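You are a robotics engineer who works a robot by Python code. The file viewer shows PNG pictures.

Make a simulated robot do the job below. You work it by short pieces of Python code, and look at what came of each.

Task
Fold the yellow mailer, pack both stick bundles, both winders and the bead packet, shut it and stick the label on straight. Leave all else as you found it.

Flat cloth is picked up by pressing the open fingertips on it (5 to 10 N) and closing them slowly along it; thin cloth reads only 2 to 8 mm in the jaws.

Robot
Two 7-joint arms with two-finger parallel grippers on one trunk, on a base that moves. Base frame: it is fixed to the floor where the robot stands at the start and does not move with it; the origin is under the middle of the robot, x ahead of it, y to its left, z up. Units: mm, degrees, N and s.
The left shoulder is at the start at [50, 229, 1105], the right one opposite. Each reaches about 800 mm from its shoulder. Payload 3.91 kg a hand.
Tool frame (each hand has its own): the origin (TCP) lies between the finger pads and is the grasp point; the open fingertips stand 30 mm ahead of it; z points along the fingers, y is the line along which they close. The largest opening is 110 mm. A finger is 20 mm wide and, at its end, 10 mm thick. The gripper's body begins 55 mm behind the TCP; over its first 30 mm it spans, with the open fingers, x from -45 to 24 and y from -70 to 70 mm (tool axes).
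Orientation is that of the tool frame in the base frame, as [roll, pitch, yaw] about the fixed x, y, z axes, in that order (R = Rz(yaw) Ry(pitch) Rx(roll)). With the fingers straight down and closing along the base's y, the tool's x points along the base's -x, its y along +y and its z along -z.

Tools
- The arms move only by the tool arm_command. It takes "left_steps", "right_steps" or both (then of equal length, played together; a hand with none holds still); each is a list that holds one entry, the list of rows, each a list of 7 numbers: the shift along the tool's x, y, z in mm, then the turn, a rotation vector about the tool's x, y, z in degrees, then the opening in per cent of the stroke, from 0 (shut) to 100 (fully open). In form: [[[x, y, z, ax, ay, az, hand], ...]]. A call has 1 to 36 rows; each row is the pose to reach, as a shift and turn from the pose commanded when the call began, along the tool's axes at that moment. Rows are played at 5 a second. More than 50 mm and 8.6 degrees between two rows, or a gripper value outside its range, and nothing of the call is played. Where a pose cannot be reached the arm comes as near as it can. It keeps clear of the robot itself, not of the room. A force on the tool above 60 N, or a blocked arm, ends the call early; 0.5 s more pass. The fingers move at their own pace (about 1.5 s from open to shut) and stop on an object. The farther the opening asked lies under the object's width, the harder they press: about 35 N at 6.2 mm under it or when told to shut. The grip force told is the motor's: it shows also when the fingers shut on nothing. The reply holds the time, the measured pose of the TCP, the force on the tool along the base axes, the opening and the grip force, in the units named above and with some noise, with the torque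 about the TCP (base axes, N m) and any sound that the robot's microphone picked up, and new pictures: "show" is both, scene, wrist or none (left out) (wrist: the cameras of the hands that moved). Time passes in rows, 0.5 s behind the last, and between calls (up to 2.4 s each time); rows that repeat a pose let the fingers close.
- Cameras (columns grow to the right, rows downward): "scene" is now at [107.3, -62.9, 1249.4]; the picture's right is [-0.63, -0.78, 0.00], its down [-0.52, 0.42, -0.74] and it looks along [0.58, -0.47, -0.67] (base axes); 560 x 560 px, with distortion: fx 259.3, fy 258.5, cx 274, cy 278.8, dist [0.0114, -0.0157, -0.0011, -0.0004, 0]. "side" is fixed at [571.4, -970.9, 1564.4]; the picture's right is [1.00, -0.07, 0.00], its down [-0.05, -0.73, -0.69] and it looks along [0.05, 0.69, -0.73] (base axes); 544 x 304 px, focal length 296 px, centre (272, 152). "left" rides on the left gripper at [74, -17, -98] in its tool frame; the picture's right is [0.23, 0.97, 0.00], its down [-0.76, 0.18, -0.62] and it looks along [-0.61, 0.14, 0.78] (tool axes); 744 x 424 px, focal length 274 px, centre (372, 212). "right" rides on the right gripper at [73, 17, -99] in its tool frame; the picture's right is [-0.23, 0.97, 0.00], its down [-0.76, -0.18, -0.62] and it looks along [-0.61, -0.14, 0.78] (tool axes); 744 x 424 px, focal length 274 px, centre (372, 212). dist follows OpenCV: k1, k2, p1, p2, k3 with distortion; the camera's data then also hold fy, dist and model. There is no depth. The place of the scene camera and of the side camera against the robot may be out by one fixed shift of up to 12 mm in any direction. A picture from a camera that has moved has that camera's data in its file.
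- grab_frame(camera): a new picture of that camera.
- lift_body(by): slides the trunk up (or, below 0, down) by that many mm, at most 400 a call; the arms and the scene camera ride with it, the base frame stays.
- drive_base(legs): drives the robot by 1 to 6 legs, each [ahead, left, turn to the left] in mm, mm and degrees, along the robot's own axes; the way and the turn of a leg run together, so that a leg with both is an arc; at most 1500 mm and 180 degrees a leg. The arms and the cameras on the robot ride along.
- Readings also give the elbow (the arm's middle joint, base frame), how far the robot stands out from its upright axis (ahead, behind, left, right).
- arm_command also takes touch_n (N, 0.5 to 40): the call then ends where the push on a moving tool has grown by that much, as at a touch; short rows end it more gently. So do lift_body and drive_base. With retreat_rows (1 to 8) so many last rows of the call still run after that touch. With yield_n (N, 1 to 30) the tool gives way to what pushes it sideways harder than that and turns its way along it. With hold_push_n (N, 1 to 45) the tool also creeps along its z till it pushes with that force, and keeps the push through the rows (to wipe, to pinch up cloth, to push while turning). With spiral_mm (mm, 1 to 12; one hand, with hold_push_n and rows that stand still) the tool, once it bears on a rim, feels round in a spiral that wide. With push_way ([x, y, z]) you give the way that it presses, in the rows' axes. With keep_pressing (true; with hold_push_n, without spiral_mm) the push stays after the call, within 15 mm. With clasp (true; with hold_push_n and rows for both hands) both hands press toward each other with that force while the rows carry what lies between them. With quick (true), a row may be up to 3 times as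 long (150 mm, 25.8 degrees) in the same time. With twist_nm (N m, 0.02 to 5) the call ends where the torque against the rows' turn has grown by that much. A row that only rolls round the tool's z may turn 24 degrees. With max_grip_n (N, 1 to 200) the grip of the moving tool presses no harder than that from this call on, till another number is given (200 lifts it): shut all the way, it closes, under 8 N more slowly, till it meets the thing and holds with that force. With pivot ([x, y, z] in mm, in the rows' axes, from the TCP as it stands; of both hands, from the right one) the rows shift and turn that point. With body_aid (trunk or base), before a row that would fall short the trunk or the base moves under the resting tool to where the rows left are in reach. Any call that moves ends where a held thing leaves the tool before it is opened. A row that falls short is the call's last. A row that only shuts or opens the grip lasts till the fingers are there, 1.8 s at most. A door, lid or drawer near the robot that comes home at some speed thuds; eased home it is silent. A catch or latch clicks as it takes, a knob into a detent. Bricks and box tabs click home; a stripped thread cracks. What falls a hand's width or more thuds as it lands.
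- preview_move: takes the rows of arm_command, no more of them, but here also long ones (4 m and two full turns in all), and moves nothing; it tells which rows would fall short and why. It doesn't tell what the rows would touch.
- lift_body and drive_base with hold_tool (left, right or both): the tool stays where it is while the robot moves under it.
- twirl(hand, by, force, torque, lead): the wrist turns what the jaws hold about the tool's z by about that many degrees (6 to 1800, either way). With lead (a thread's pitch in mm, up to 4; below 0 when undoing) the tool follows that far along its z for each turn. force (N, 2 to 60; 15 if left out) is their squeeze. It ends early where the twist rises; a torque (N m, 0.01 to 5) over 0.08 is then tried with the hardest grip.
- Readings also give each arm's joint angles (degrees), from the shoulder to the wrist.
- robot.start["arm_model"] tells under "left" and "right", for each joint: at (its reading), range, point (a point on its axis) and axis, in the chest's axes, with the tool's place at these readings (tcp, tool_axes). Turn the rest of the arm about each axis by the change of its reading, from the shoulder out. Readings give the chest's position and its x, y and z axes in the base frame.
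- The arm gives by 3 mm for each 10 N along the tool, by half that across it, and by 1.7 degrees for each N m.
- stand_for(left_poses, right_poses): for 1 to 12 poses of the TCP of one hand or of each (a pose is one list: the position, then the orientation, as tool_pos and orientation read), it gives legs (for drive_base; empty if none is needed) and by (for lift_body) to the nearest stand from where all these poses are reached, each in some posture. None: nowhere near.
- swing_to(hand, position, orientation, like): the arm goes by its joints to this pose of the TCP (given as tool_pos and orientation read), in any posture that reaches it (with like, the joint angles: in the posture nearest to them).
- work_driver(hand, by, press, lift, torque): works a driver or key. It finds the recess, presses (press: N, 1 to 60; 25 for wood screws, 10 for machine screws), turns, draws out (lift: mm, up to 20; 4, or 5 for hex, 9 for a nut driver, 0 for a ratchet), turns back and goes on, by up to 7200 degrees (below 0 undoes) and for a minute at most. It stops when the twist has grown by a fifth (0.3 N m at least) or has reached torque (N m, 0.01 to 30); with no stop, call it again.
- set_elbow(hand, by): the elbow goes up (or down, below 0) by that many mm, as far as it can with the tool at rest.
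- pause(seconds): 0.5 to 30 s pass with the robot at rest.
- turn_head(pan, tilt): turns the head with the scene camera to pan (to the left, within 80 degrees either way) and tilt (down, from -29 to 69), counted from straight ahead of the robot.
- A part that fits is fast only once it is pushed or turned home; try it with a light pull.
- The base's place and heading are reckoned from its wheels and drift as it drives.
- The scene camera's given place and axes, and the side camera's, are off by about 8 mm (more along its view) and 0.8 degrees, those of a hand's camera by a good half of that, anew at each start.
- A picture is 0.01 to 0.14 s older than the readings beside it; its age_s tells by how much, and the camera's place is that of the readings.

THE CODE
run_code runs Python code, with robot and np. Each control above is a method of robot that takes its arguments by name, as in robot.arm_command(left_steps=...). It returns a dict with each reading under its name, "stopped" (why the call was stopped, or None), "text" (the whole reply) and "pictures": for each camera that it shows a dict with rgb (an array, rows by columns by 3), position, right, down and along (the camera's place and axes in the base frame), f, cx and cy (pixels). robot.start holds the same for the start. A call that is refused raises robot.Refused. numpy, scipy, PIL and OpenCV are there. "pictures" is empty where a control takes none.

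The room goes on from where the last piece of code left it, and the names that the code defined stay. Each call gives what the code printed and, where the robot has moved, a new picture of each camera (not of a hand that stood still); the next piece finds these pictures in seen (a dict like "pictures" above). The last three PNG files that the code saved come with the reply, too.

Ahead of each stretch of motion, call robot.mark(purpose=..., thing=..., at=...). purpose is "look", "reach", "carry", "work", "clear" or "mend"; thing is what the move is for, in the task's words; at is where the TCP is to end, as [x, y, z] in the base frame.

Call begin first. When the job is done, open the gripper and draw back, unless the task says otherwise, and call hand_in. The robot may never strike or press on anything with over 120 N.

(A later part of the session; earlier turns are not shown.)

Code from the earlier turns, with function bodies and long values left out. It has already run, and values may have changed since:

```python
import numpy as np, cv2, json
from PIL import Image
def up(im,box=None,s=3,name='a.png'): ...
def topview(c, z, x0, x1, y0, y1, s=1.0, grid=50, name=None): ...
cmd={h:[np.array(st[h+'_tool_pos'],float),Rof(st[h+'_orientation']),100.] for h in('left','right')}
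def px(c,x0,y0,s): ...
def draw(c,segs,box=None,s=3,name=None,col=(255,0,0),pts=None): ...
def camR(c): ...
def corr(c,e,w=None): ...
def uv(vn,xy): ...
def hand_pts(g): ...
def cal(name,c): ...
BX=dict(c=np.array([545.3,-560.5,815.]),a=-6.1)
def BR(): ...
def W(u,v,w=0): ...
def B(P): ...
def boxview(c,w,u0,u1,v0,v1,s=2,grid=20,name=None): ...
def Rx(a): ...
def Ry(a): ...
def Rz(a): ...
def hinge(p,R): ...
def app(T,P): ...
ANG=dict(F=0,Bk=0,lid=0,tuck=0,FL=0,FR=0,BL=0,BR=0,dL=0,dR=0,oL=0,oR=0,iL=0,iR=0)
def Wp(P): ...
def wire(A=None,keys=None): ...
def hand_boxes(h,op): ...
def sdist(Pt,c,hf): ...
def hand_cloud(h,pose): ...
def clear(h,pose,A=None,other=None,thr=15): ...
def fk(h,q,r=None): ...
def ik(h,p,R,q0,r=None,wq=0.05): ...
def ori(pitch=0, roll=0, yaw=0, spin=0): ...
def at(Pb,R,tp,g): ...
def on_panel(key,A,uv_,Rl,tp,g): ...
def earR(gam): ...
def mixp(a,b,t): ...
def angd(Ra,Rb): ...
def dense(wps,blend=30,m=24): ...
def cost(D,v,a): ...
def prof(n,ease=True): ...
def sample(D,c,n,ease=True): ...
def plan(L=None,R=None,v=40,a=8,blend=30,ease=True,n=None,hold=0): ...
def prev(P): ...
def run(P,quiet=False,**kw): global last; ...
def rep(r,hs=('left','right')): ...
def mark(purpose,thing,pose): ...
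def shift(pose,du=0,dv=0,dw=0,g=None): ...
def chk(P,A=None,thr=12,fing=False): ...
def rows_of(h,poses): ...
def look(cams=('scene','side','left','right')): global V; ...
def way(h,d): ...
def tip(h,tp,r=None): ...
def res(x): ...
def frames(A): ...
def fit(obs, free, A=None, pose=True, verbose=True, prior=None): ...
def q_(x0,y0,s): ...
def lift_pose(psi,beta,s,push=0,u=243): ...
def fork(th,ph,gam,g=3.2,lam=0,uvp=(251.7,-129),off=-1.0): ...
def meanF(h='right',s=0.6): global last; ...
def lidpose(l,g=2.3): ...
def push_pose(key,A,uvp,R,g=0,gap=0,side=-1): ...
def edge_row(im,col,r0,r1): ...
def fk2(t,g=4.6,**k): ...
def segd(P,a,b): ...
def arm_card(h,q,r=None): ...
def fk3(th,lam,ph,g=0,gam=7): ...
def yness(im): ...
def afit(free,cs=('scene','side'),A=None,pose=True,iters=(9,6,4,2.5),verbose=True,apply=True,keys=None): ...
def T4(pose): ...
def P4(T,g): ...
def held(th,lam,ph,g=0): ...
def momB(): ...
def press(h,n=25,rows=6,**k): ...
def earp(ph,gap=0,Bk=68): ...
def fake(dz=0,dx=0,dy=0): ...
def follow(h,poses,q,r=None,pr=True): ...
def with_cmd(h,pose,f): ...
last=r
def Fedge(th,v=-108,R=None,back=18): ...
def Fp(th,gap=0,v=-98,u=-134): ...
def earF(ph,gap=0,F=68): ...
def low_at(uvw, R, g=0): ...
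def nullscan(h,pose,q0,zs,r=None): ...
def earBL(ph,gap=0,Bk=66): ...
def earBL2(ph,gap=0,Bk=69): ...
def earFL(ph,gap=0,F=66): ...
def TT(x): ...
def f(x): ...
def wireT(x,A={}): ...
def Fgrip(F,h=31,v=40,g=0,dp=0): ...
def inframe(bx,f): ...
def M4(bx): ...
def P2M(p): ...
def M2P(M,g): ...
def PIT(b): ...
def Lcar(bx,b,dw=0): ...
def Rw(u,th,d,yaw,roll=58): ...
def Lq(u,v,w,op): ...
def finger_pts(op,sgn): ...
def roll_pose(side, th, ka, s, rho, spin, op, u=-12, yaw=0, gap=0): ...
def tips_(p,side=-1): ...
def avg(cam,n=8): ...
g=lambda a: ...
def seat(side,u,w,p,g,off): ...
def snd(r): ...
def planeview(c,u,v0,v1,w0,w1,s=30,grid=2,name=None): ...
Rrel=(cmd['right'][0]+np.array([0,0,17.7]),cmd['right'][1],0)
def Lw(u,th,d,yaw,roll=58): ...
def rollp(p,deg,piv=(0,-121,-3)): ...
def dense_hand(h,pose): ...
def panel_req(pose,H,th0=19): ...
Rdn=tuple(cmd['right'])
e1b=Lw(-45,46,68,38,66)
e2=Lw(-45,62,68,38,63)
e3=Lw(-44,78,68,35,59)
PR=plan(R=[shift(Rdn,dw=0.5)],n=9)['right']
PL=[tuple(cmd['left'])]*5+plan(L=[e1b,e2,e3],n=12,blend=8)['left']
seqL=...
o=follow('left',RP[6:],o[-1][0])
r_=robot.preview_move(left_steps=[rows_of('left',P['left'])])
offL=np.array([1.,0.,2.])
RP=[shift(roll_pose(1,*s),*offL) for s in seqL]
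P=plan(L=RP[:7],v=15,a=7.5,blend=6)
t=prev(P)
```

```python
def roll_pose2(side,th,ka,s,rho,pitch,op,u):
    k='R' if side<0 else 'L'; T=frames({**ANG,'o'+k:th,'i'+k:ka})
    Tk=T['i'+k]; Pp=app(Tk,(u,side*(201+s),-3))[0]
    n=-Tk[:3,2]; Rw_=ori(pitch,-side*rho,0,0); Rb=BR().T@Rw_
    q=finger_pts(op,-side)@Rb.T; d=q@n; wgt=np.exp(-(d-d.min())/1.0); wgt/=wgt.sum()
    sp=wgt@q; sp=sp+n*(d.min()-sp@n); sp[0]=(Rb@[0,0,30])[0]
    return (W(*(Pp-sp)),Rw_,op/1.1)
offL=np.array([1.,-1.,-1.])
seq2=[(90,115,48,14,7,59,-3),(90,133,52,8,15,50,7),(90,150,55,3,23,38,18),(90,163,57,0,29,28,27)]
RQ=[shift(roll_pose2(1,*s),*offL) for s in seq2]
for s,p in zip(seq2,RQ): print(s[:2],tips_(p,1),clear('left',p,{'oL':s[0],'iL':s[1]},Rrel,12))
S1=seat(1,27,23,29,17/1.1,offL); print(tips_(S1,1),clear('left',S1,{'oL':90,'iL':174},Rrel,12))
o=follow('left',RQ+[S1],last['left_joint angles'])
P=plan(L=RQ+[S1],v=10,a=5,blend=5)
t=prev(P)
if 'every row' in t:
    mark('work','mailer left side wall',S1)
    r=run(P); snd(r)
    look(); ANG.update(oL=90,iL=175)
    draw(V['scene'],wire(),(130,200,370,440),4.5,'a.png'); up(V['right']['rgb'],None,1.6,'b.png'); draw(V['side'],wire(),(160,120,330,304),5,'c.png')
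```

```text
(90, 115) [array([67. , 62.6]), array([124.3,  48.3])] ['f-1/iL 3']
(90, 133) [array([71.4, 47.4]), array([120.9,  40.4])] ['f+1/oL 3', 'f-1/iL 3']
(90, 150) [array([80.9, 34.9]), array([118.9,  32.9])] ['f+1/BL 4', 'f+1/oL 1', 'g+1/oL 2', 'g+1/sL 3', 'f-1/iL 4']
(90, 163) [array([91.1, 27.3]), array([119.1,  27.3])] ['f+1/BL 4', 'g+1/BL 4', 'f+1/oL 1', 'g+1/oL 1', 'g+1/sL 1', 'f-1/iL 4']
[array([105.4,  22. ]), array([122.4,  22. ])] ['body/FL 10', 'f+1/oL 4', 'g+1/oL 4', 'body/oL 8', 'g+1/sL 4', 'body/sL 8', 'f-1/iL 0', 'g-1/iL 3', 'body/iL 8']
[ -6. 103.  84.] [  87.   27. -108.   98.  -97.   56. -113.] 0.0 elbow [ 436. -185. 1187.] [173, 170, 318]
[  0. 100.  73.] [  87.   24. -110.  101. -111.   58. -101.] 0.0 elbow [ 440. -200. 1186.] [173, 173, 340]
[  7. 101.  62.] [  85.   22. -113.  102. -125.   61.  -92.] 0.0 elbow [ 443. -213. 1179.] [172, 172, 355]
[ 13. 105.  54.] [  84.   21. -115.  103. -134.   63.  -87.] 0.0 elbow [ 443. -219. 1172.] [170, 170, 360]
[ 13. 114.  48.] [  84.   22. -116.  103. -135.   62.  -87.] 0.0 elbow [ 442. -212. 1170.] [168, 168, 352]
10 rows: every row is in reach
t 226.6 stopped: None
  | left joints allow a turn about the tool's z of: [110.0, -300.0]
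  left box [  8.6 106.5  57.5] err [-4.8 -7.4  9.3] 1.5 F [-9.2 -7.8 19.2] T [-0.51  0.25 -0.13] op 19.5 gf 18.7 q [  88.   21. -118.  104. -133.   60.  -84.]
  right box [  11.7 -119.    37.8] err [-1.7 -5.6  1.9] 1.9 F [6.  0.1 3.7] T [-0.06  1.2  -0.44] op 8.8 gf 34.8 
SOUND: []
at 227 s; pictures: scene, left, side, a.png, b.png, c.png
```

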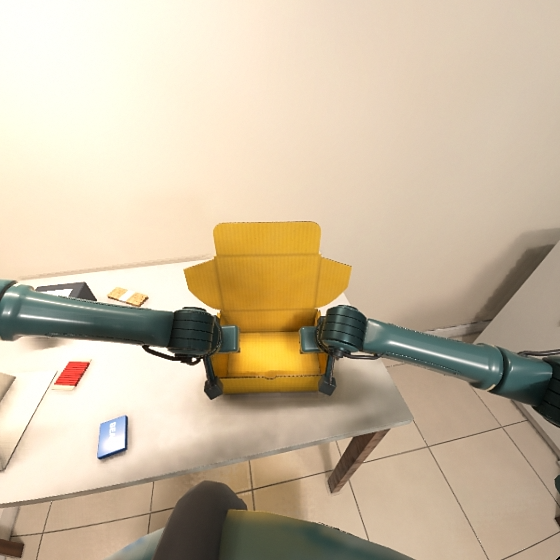

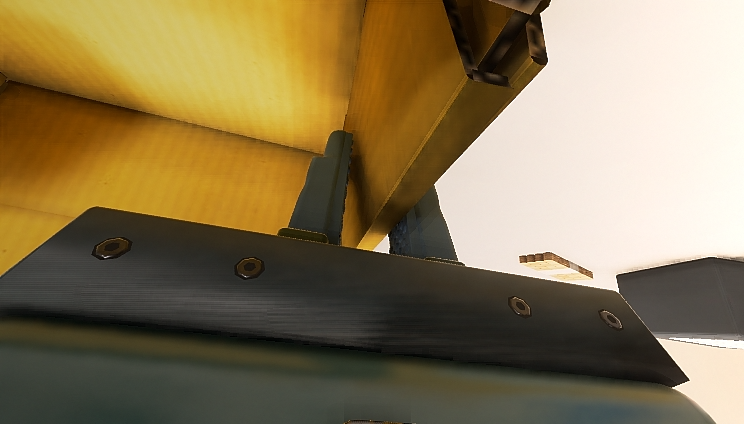

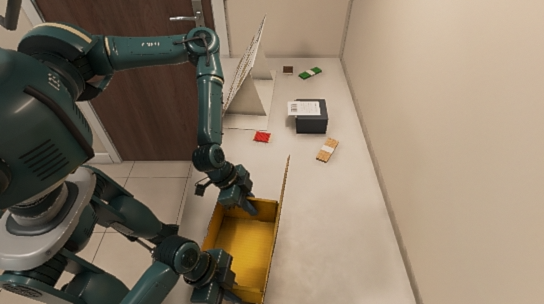

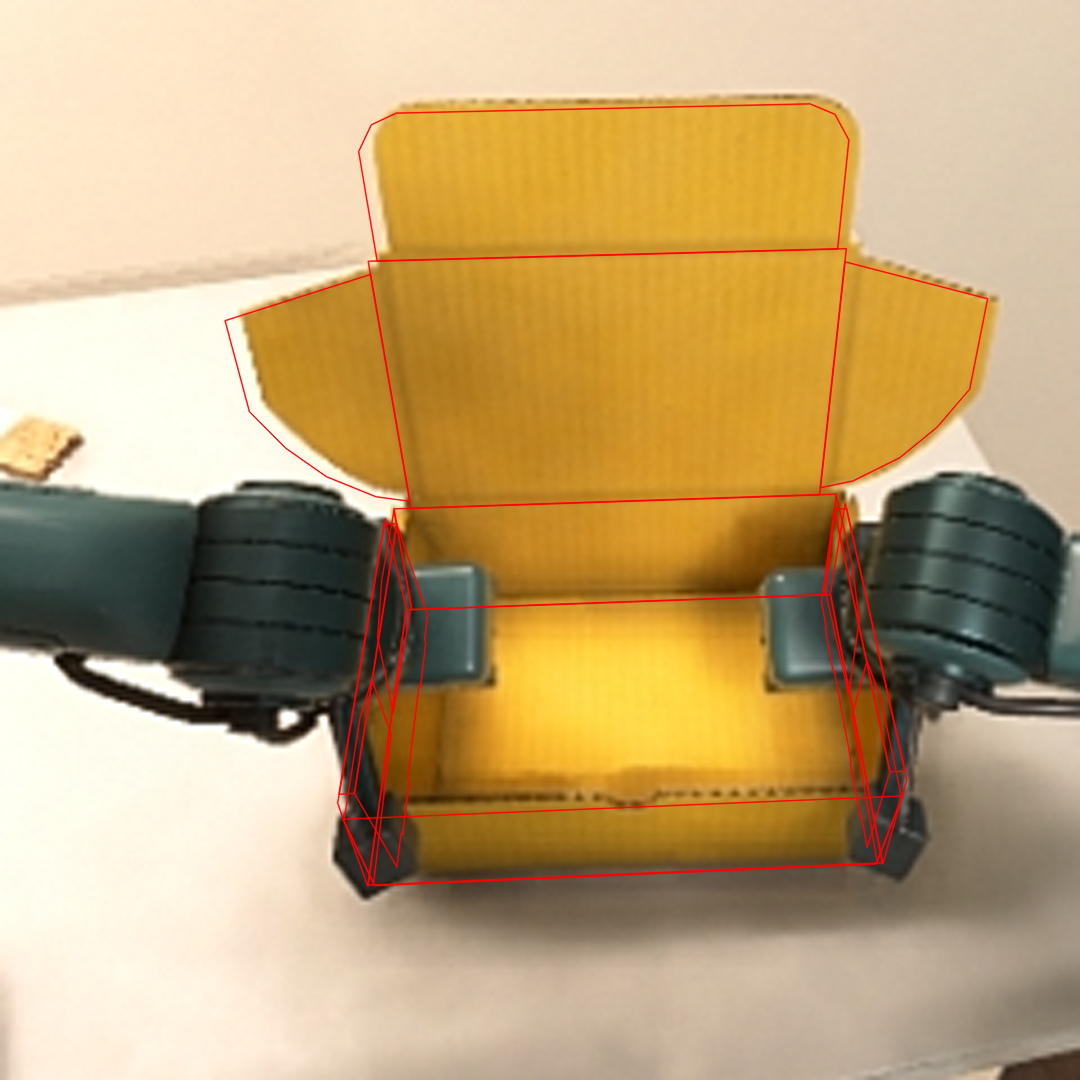

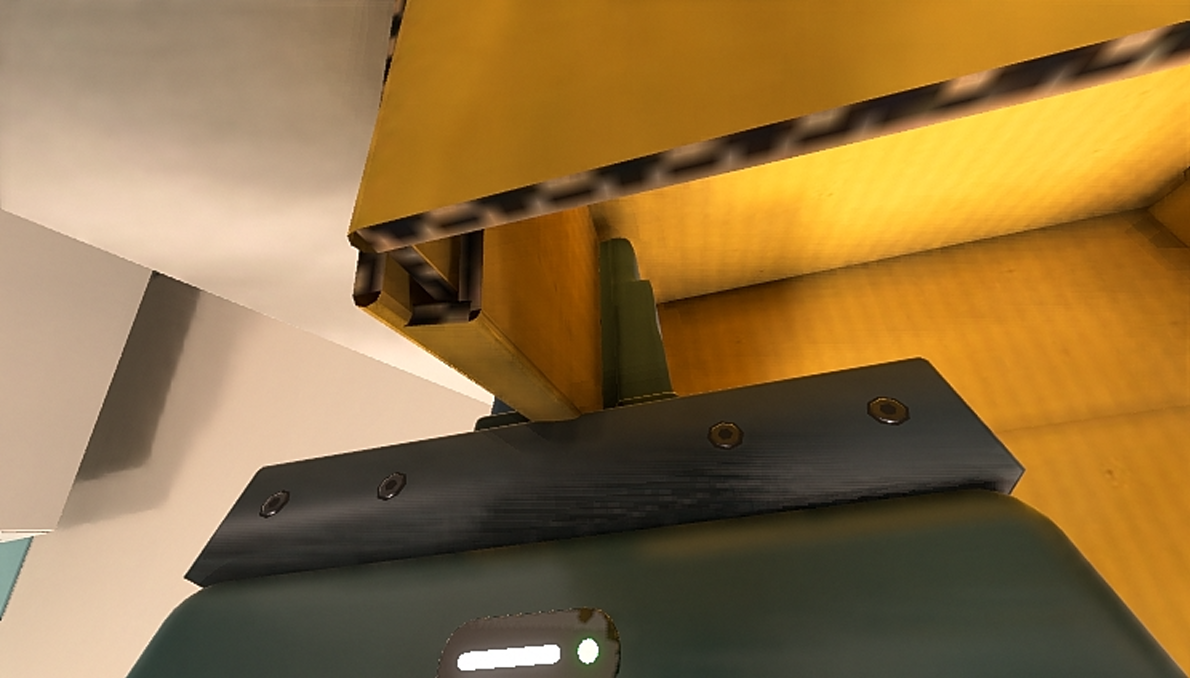

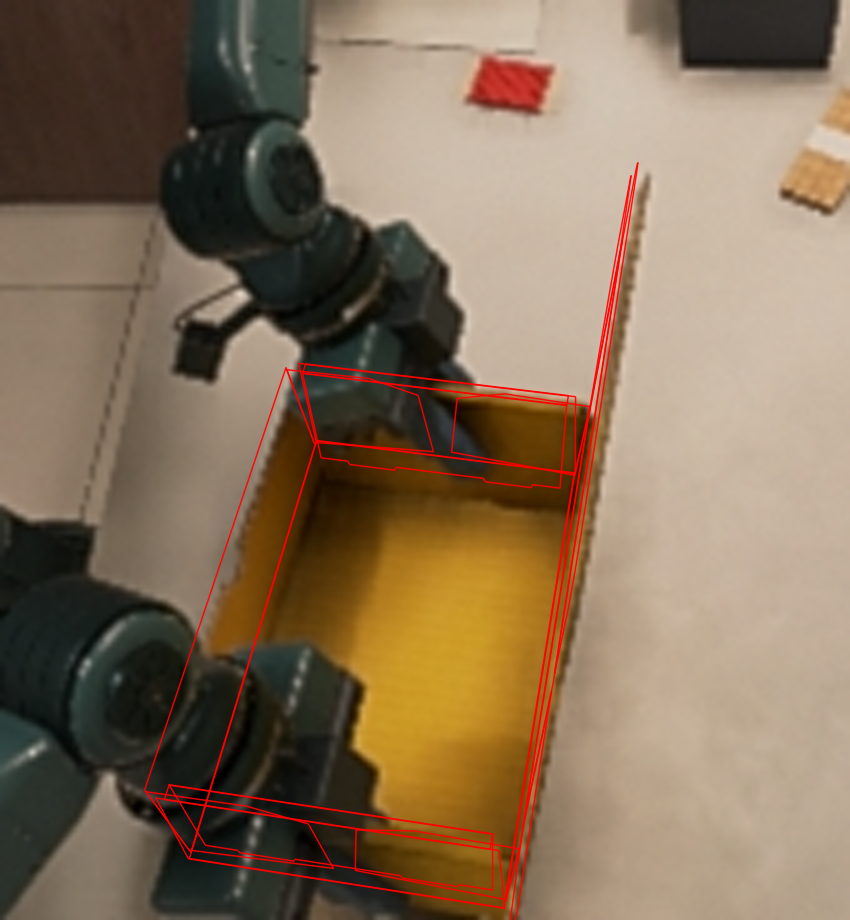

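```python
S2=shift(tuple(cmd['left']),-3,-2.5,11.5,0)
P=plan(L=[S2],n=3,hold=4)
mark('work','mailer left side wall',S2)
r=run(P,max_grip_n=14); snd(r); meanF('left')
look(); 
up(V['scene']['rgb'],(170,280,370,420),5,'a.png'); up(V['left']['rgb'],None,1.6,'b.png'); up(V['side']['rgb'],(190,160,310,260),7,'c.png')
```

```text
t 228.5 stopped: None
  | left_mean force: [-3.16, -1.89, 0.54]
  | right_mean force: [2.29, 1.25, 5.43]
  | left joints allow a turn about the tool's z of: [110.0, -300.0]
  left box [  9.2 110.6  61.6] err [-1.3 -0.8  1.9] 0.7 F [-3.1 -1.7  0.3] T [-0.44  0.04 -0.21] op 17.1 gf 13.0 q [  89.   21. -118.  105. -132.   61.  -84.]
  right box [  12.3 -115.7   39. ] err [-1.1 -2.3  3.1] 1.1 F [2.6 1.7 5.5] T [ 0.11  0.71 -0.43] op 8.8 gf 35.1 
SOUND: []
mean F [-3.1  -1.74  1.04] T [-0.39  0.07 -0.23] op 17.1 12.9
at 229 s; pictures: scene, left, side, a.png, b.png, c.png
```

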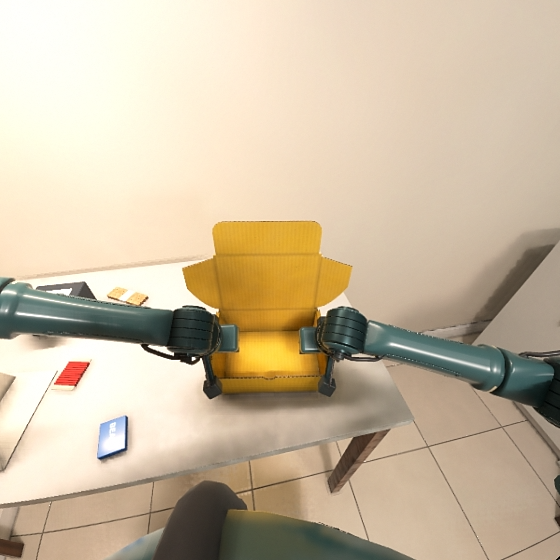

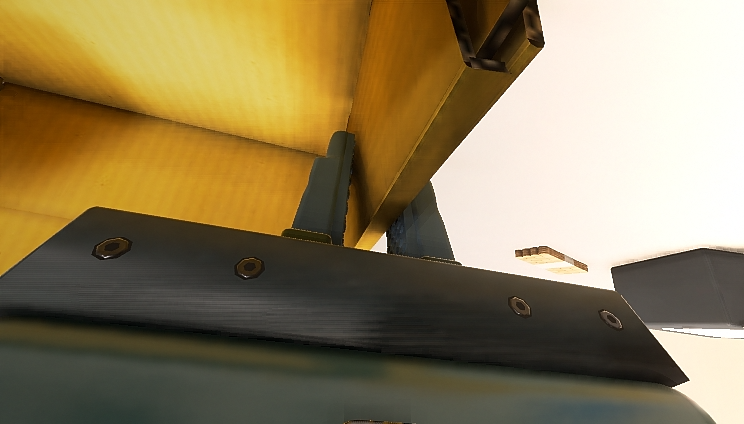

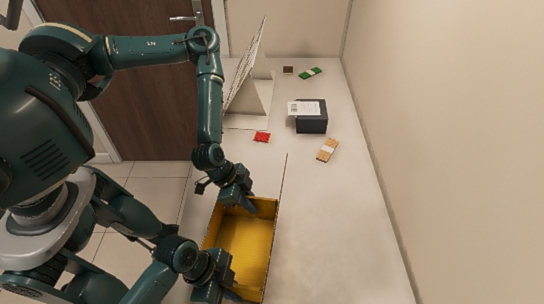

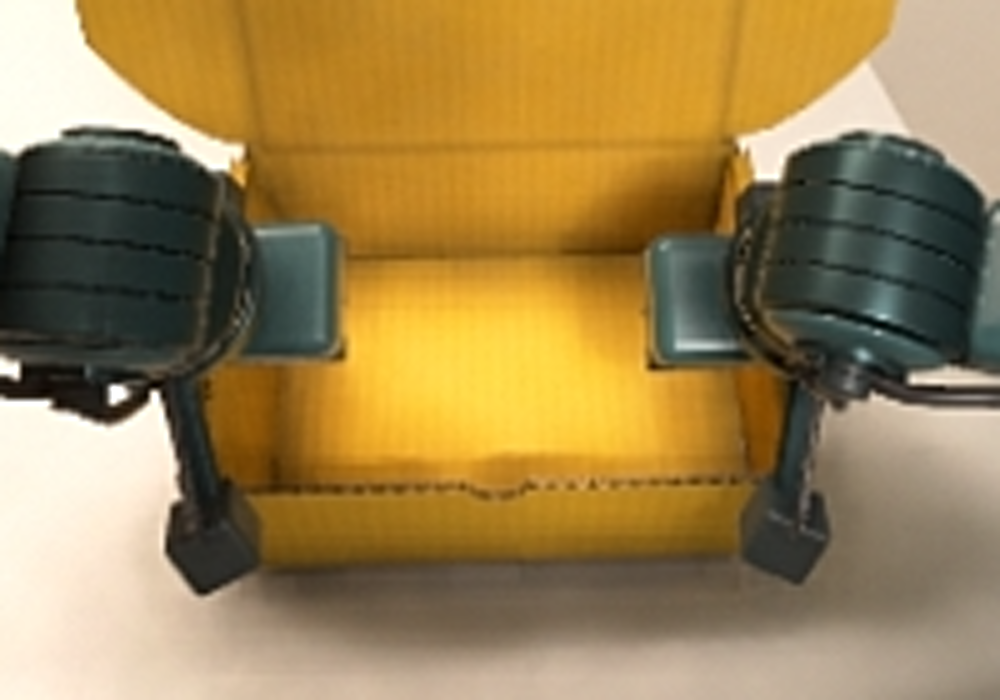

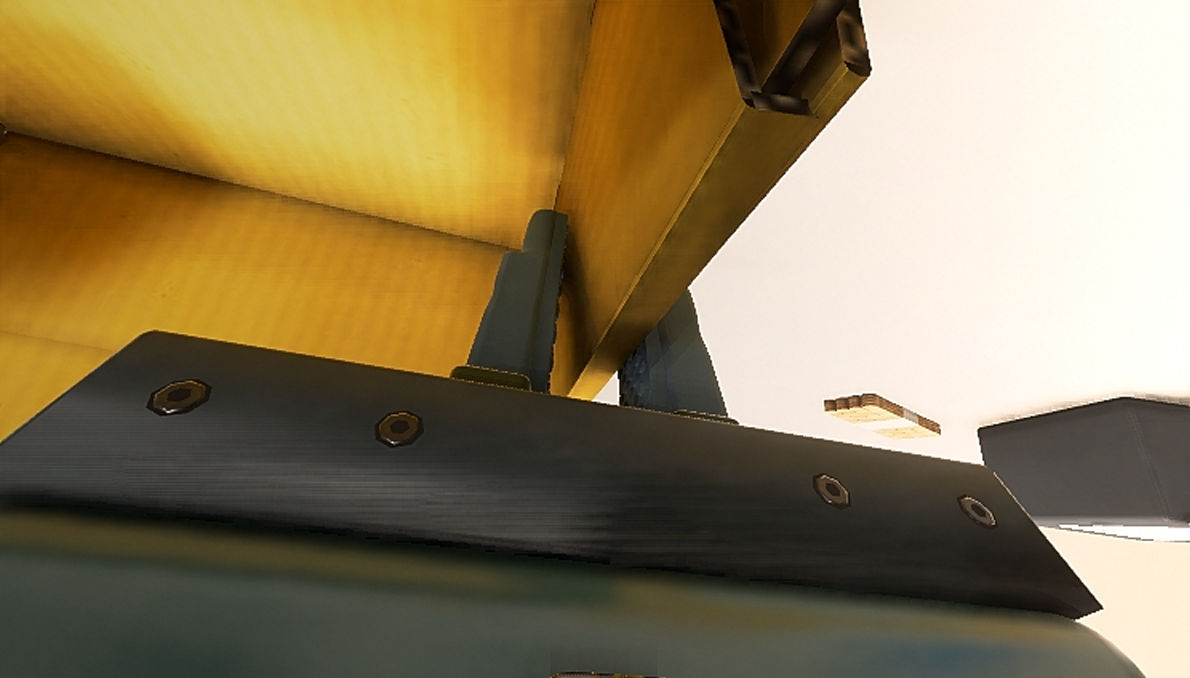

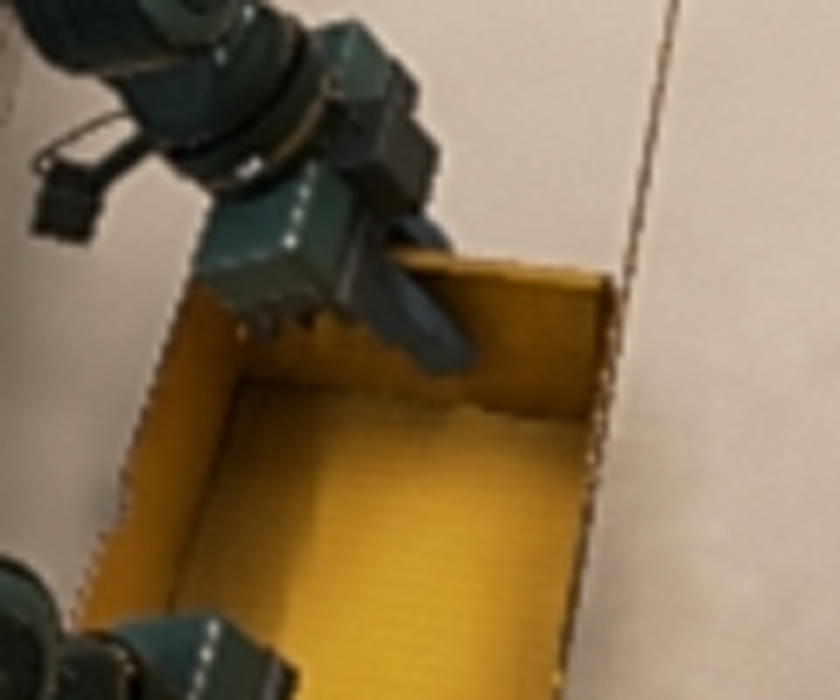

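```python
S3=shift(tuple(cmd['left']),-1,1.5,1.5,0)
P=plan(L=[S3],n=2,hold=3)
r=run(P,max_grip_n=200); snd(r); meanF('left')
look(); 
up(V['scene']['rgb'],(170,280,370,420),5,'a.png'); up(V['left']['rgb'],None,1.6,'b.png'); up(V['side']['rgb'],(190,160,310,260),7,'c.png')
```

```text
t 230.2 stopped: None
  | left_mean force: [-1.22, 1.67, -0.52]
  | right_mean force: [1.44, -0.3, 5.9]
  | left joints allow a turn about the tool's z of: [110.0, -300.0]
  left box [  7.2 114.   62.3] err [-2.3  1.2  1.1] 0.3 F [-1.5  0.4 -0.4] T [ 0.05 -0.11 -0.25] op 8.7 gf 34.5 q [  89.   21. -118.  106. -132.   62.  -84.]
  right box [  10.  -117.7   38.6] err [-3.5 -4.2  2.7] 0.9 F [1.5 0.4 5.1] T [ 0.03  0.72 -0.27] op 8.8 gf 35.1 
SOUND: []
mean F [-1.84  0.37 -0.77] T [ 0.04 -0.08 -0.21] op 8.7 34.8
at 231 s; pictures: scene, left, side, a.png, b.png, c.png
```

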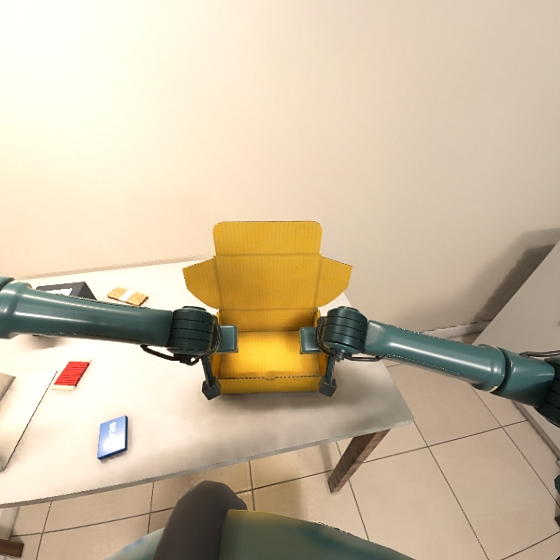

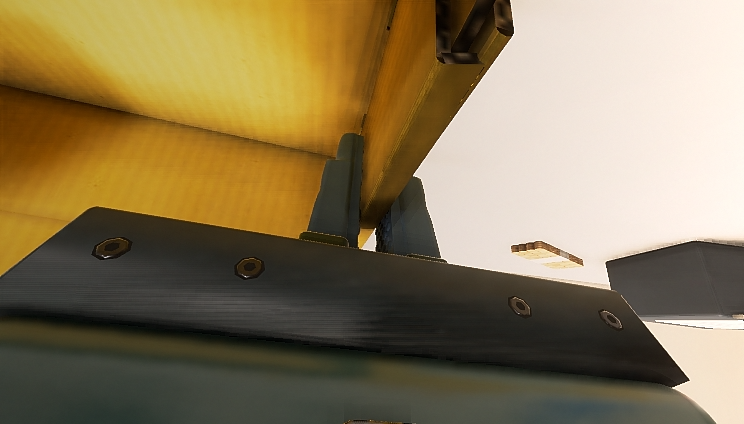

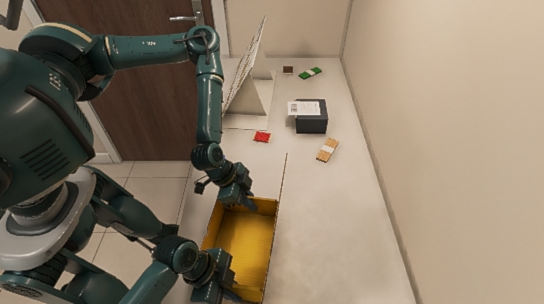

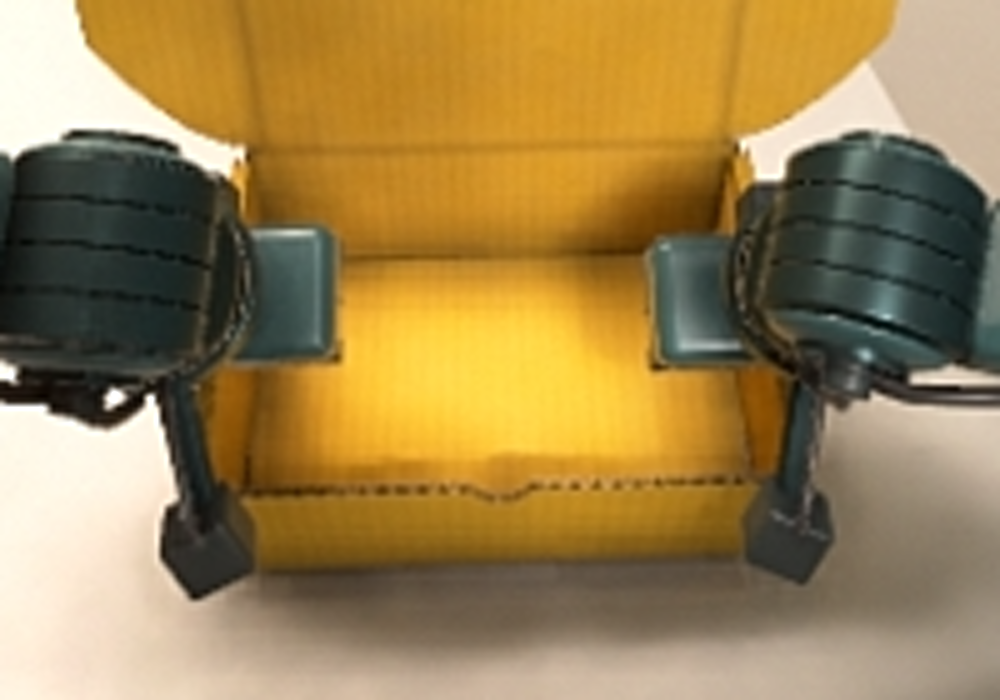

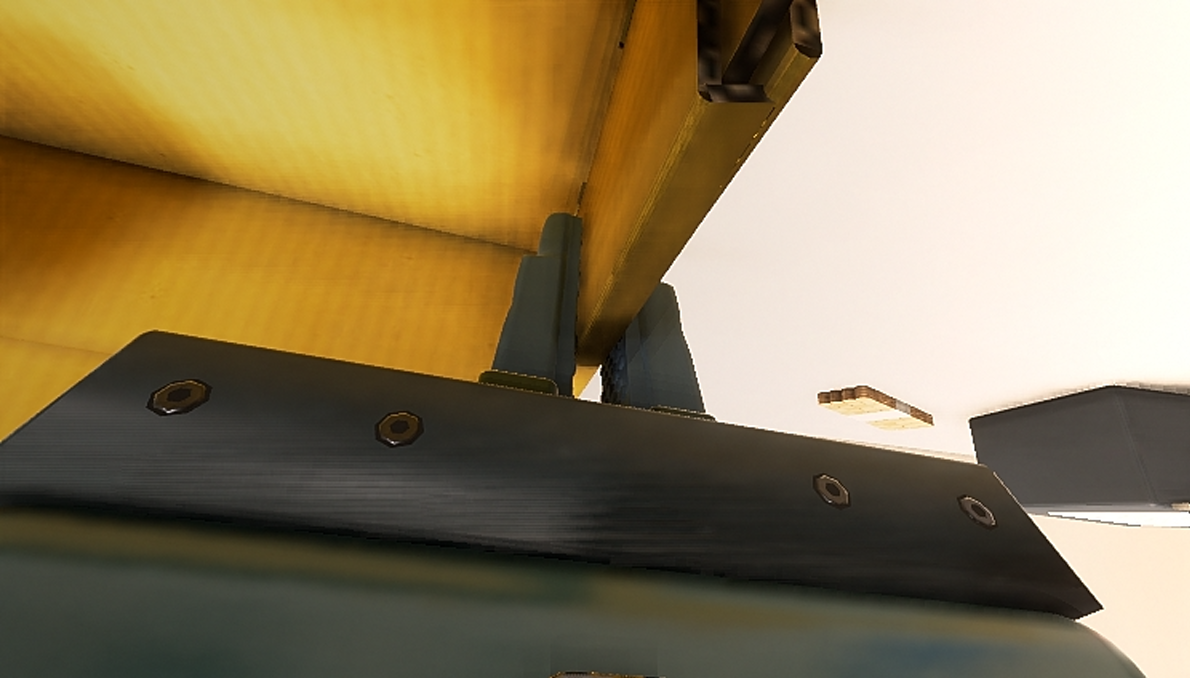

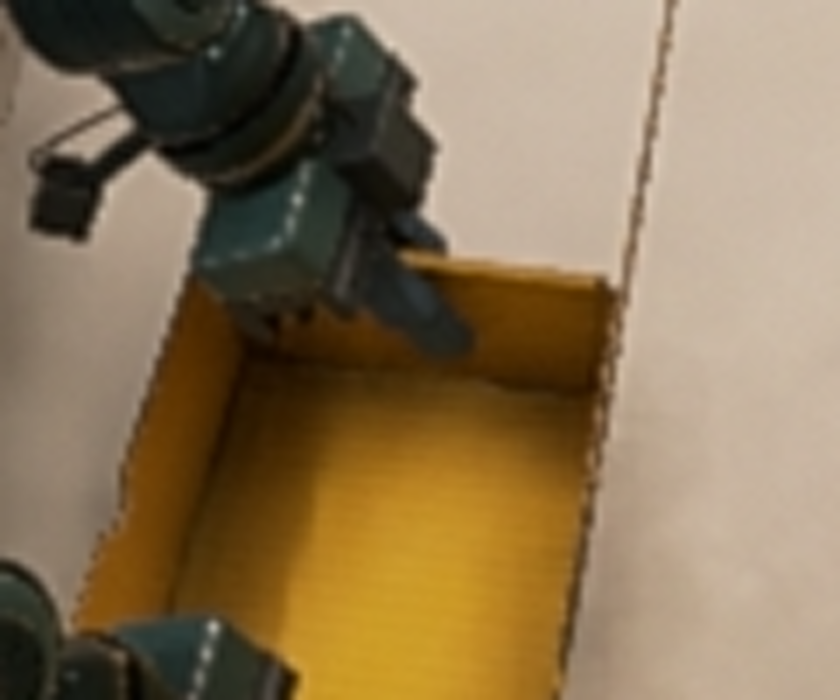

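```python
S4=shift(tuple(cmd['left']),2,0,-42,0)
P={'left':[tuple(cmd['left'])]*2+plan(L=[S4],n=9,ease=False)['left']+[S4]*2}
mark('work','mailer left side wall tabs',shift(S4,dw=17))
r=run(P,max_grip_n=3,touch_n=36); snd(r); meanF('left'); snd(last)
print(tip('left',(0,0,30)))
look(); 
up(V['scene']['rgb'],(170,280,370,420),5,'a.png'); up(V['left']['rgb'],None,1.6,'b.png'); up(V['side']['rgb'],(190,160,310,260),7,'c.png')
```

```text
t 233.8 stopped: stopped in row 12 (left hand): the force on the tool changed by as much as was asked; the commanded pose now lies on the row's line, as far along as the tool got
  | left joints allow a turn about the tool's z of: [110.0, -300.0]
  | heard: click, click
  | stopped in row 12 (left hand): the force on the tool changed by as much as was asked; the commanded pose now lies on the row's line, as far along as the tool got
  left box [ 11.8 111.7  38.6] err [0. 0. 0.] 0.0 F [-0.3  0.6  4.6] T [-0.01  0.36 -0.14] op 9.8 gf 3.5 q [  86.   20. -119.  102. -132.   59.  -86.]
  right box [  11.1 -118.2   38.1] err [-2.3 -4.8  2.2] 1.9 F [ 1.5 -0.8  2.5] T [ 0.02  0.11 -0.03] op 8.8 gf 34.7 
SOUND: ['heard: click, click']
mean F [0.05 0.91 5.54] T [-0.03  0.31 -0.17] op 9.8 3.4
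SOUND: []
[ 25.7 111.5  12. ]
at 234 s; pictures: scene, left, side, a.png, b.png, c.png
```

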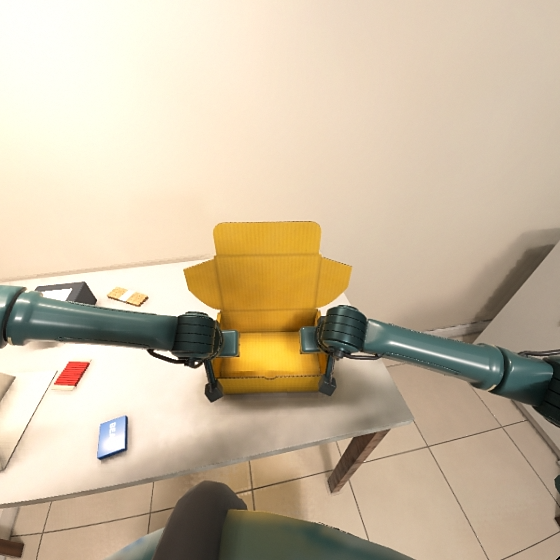

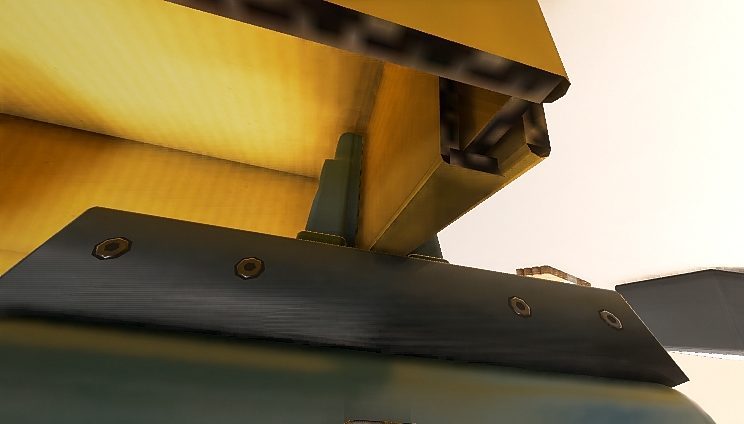

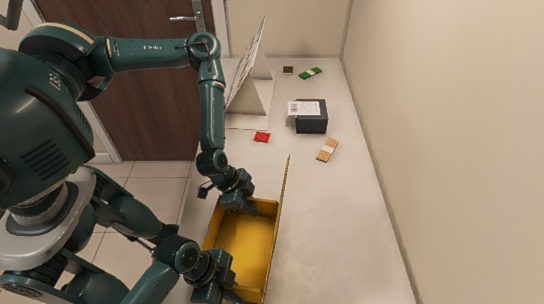

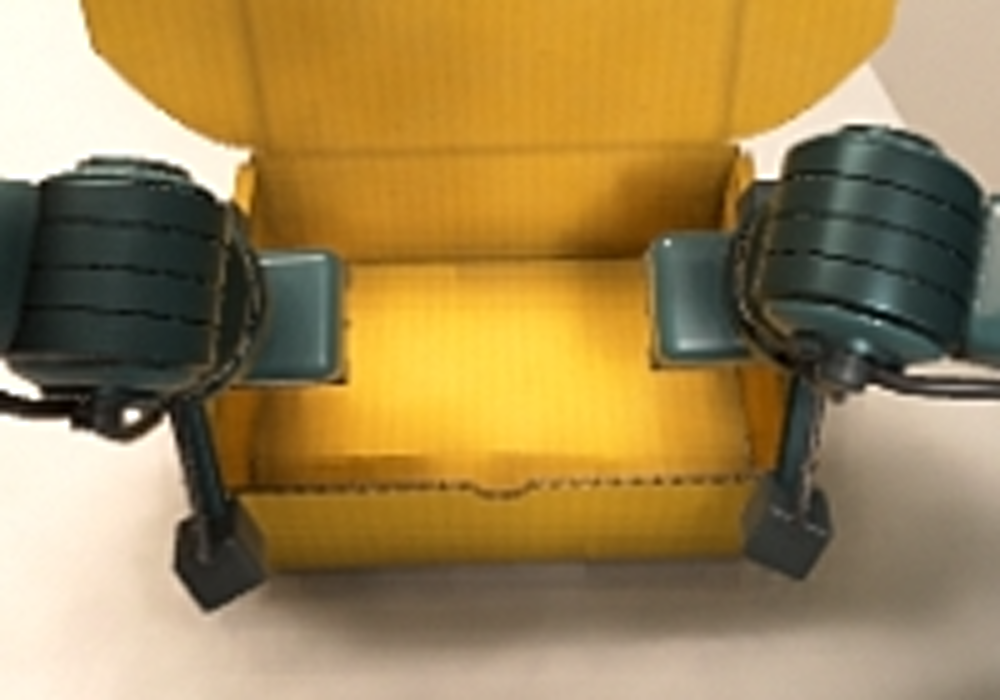

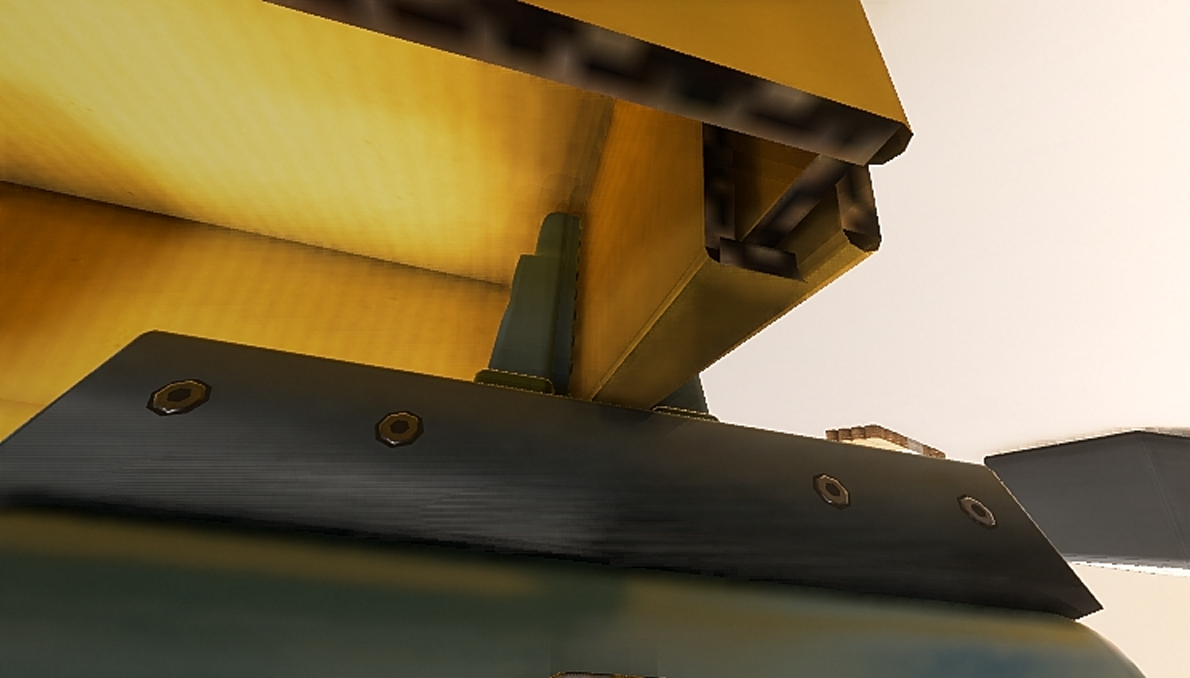

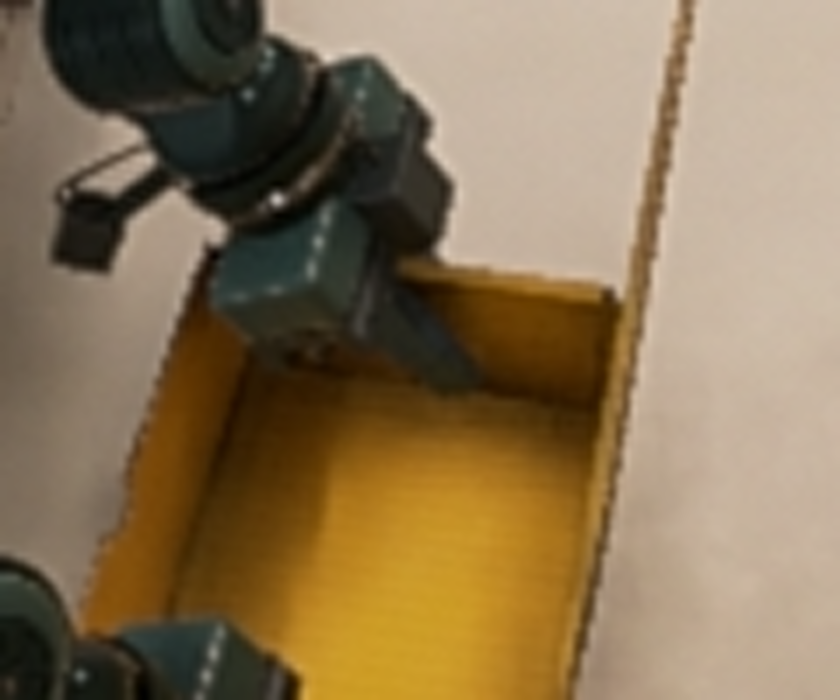

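```python
ANG.update(oL=90,iL=180,FL=90,BL=90)
for k in('scene','side'): V[k]['rgb']=np.clip(avg(k,8),0,255).astype(np.uint8)
a=topview(V['scene'],835,350,950,-400,100,1.8,50); b=topview(V['side'],835,350,950,-400,400,1.8,50)
Image.fromarray(a).save('a.png'); Image.fromarray(b).save('b.png')
up(V['side']['rgb'],(190,50,360,180),7,'c.png')
```

```text
at 234 s; pictures: a.png, b.png, c.png
```

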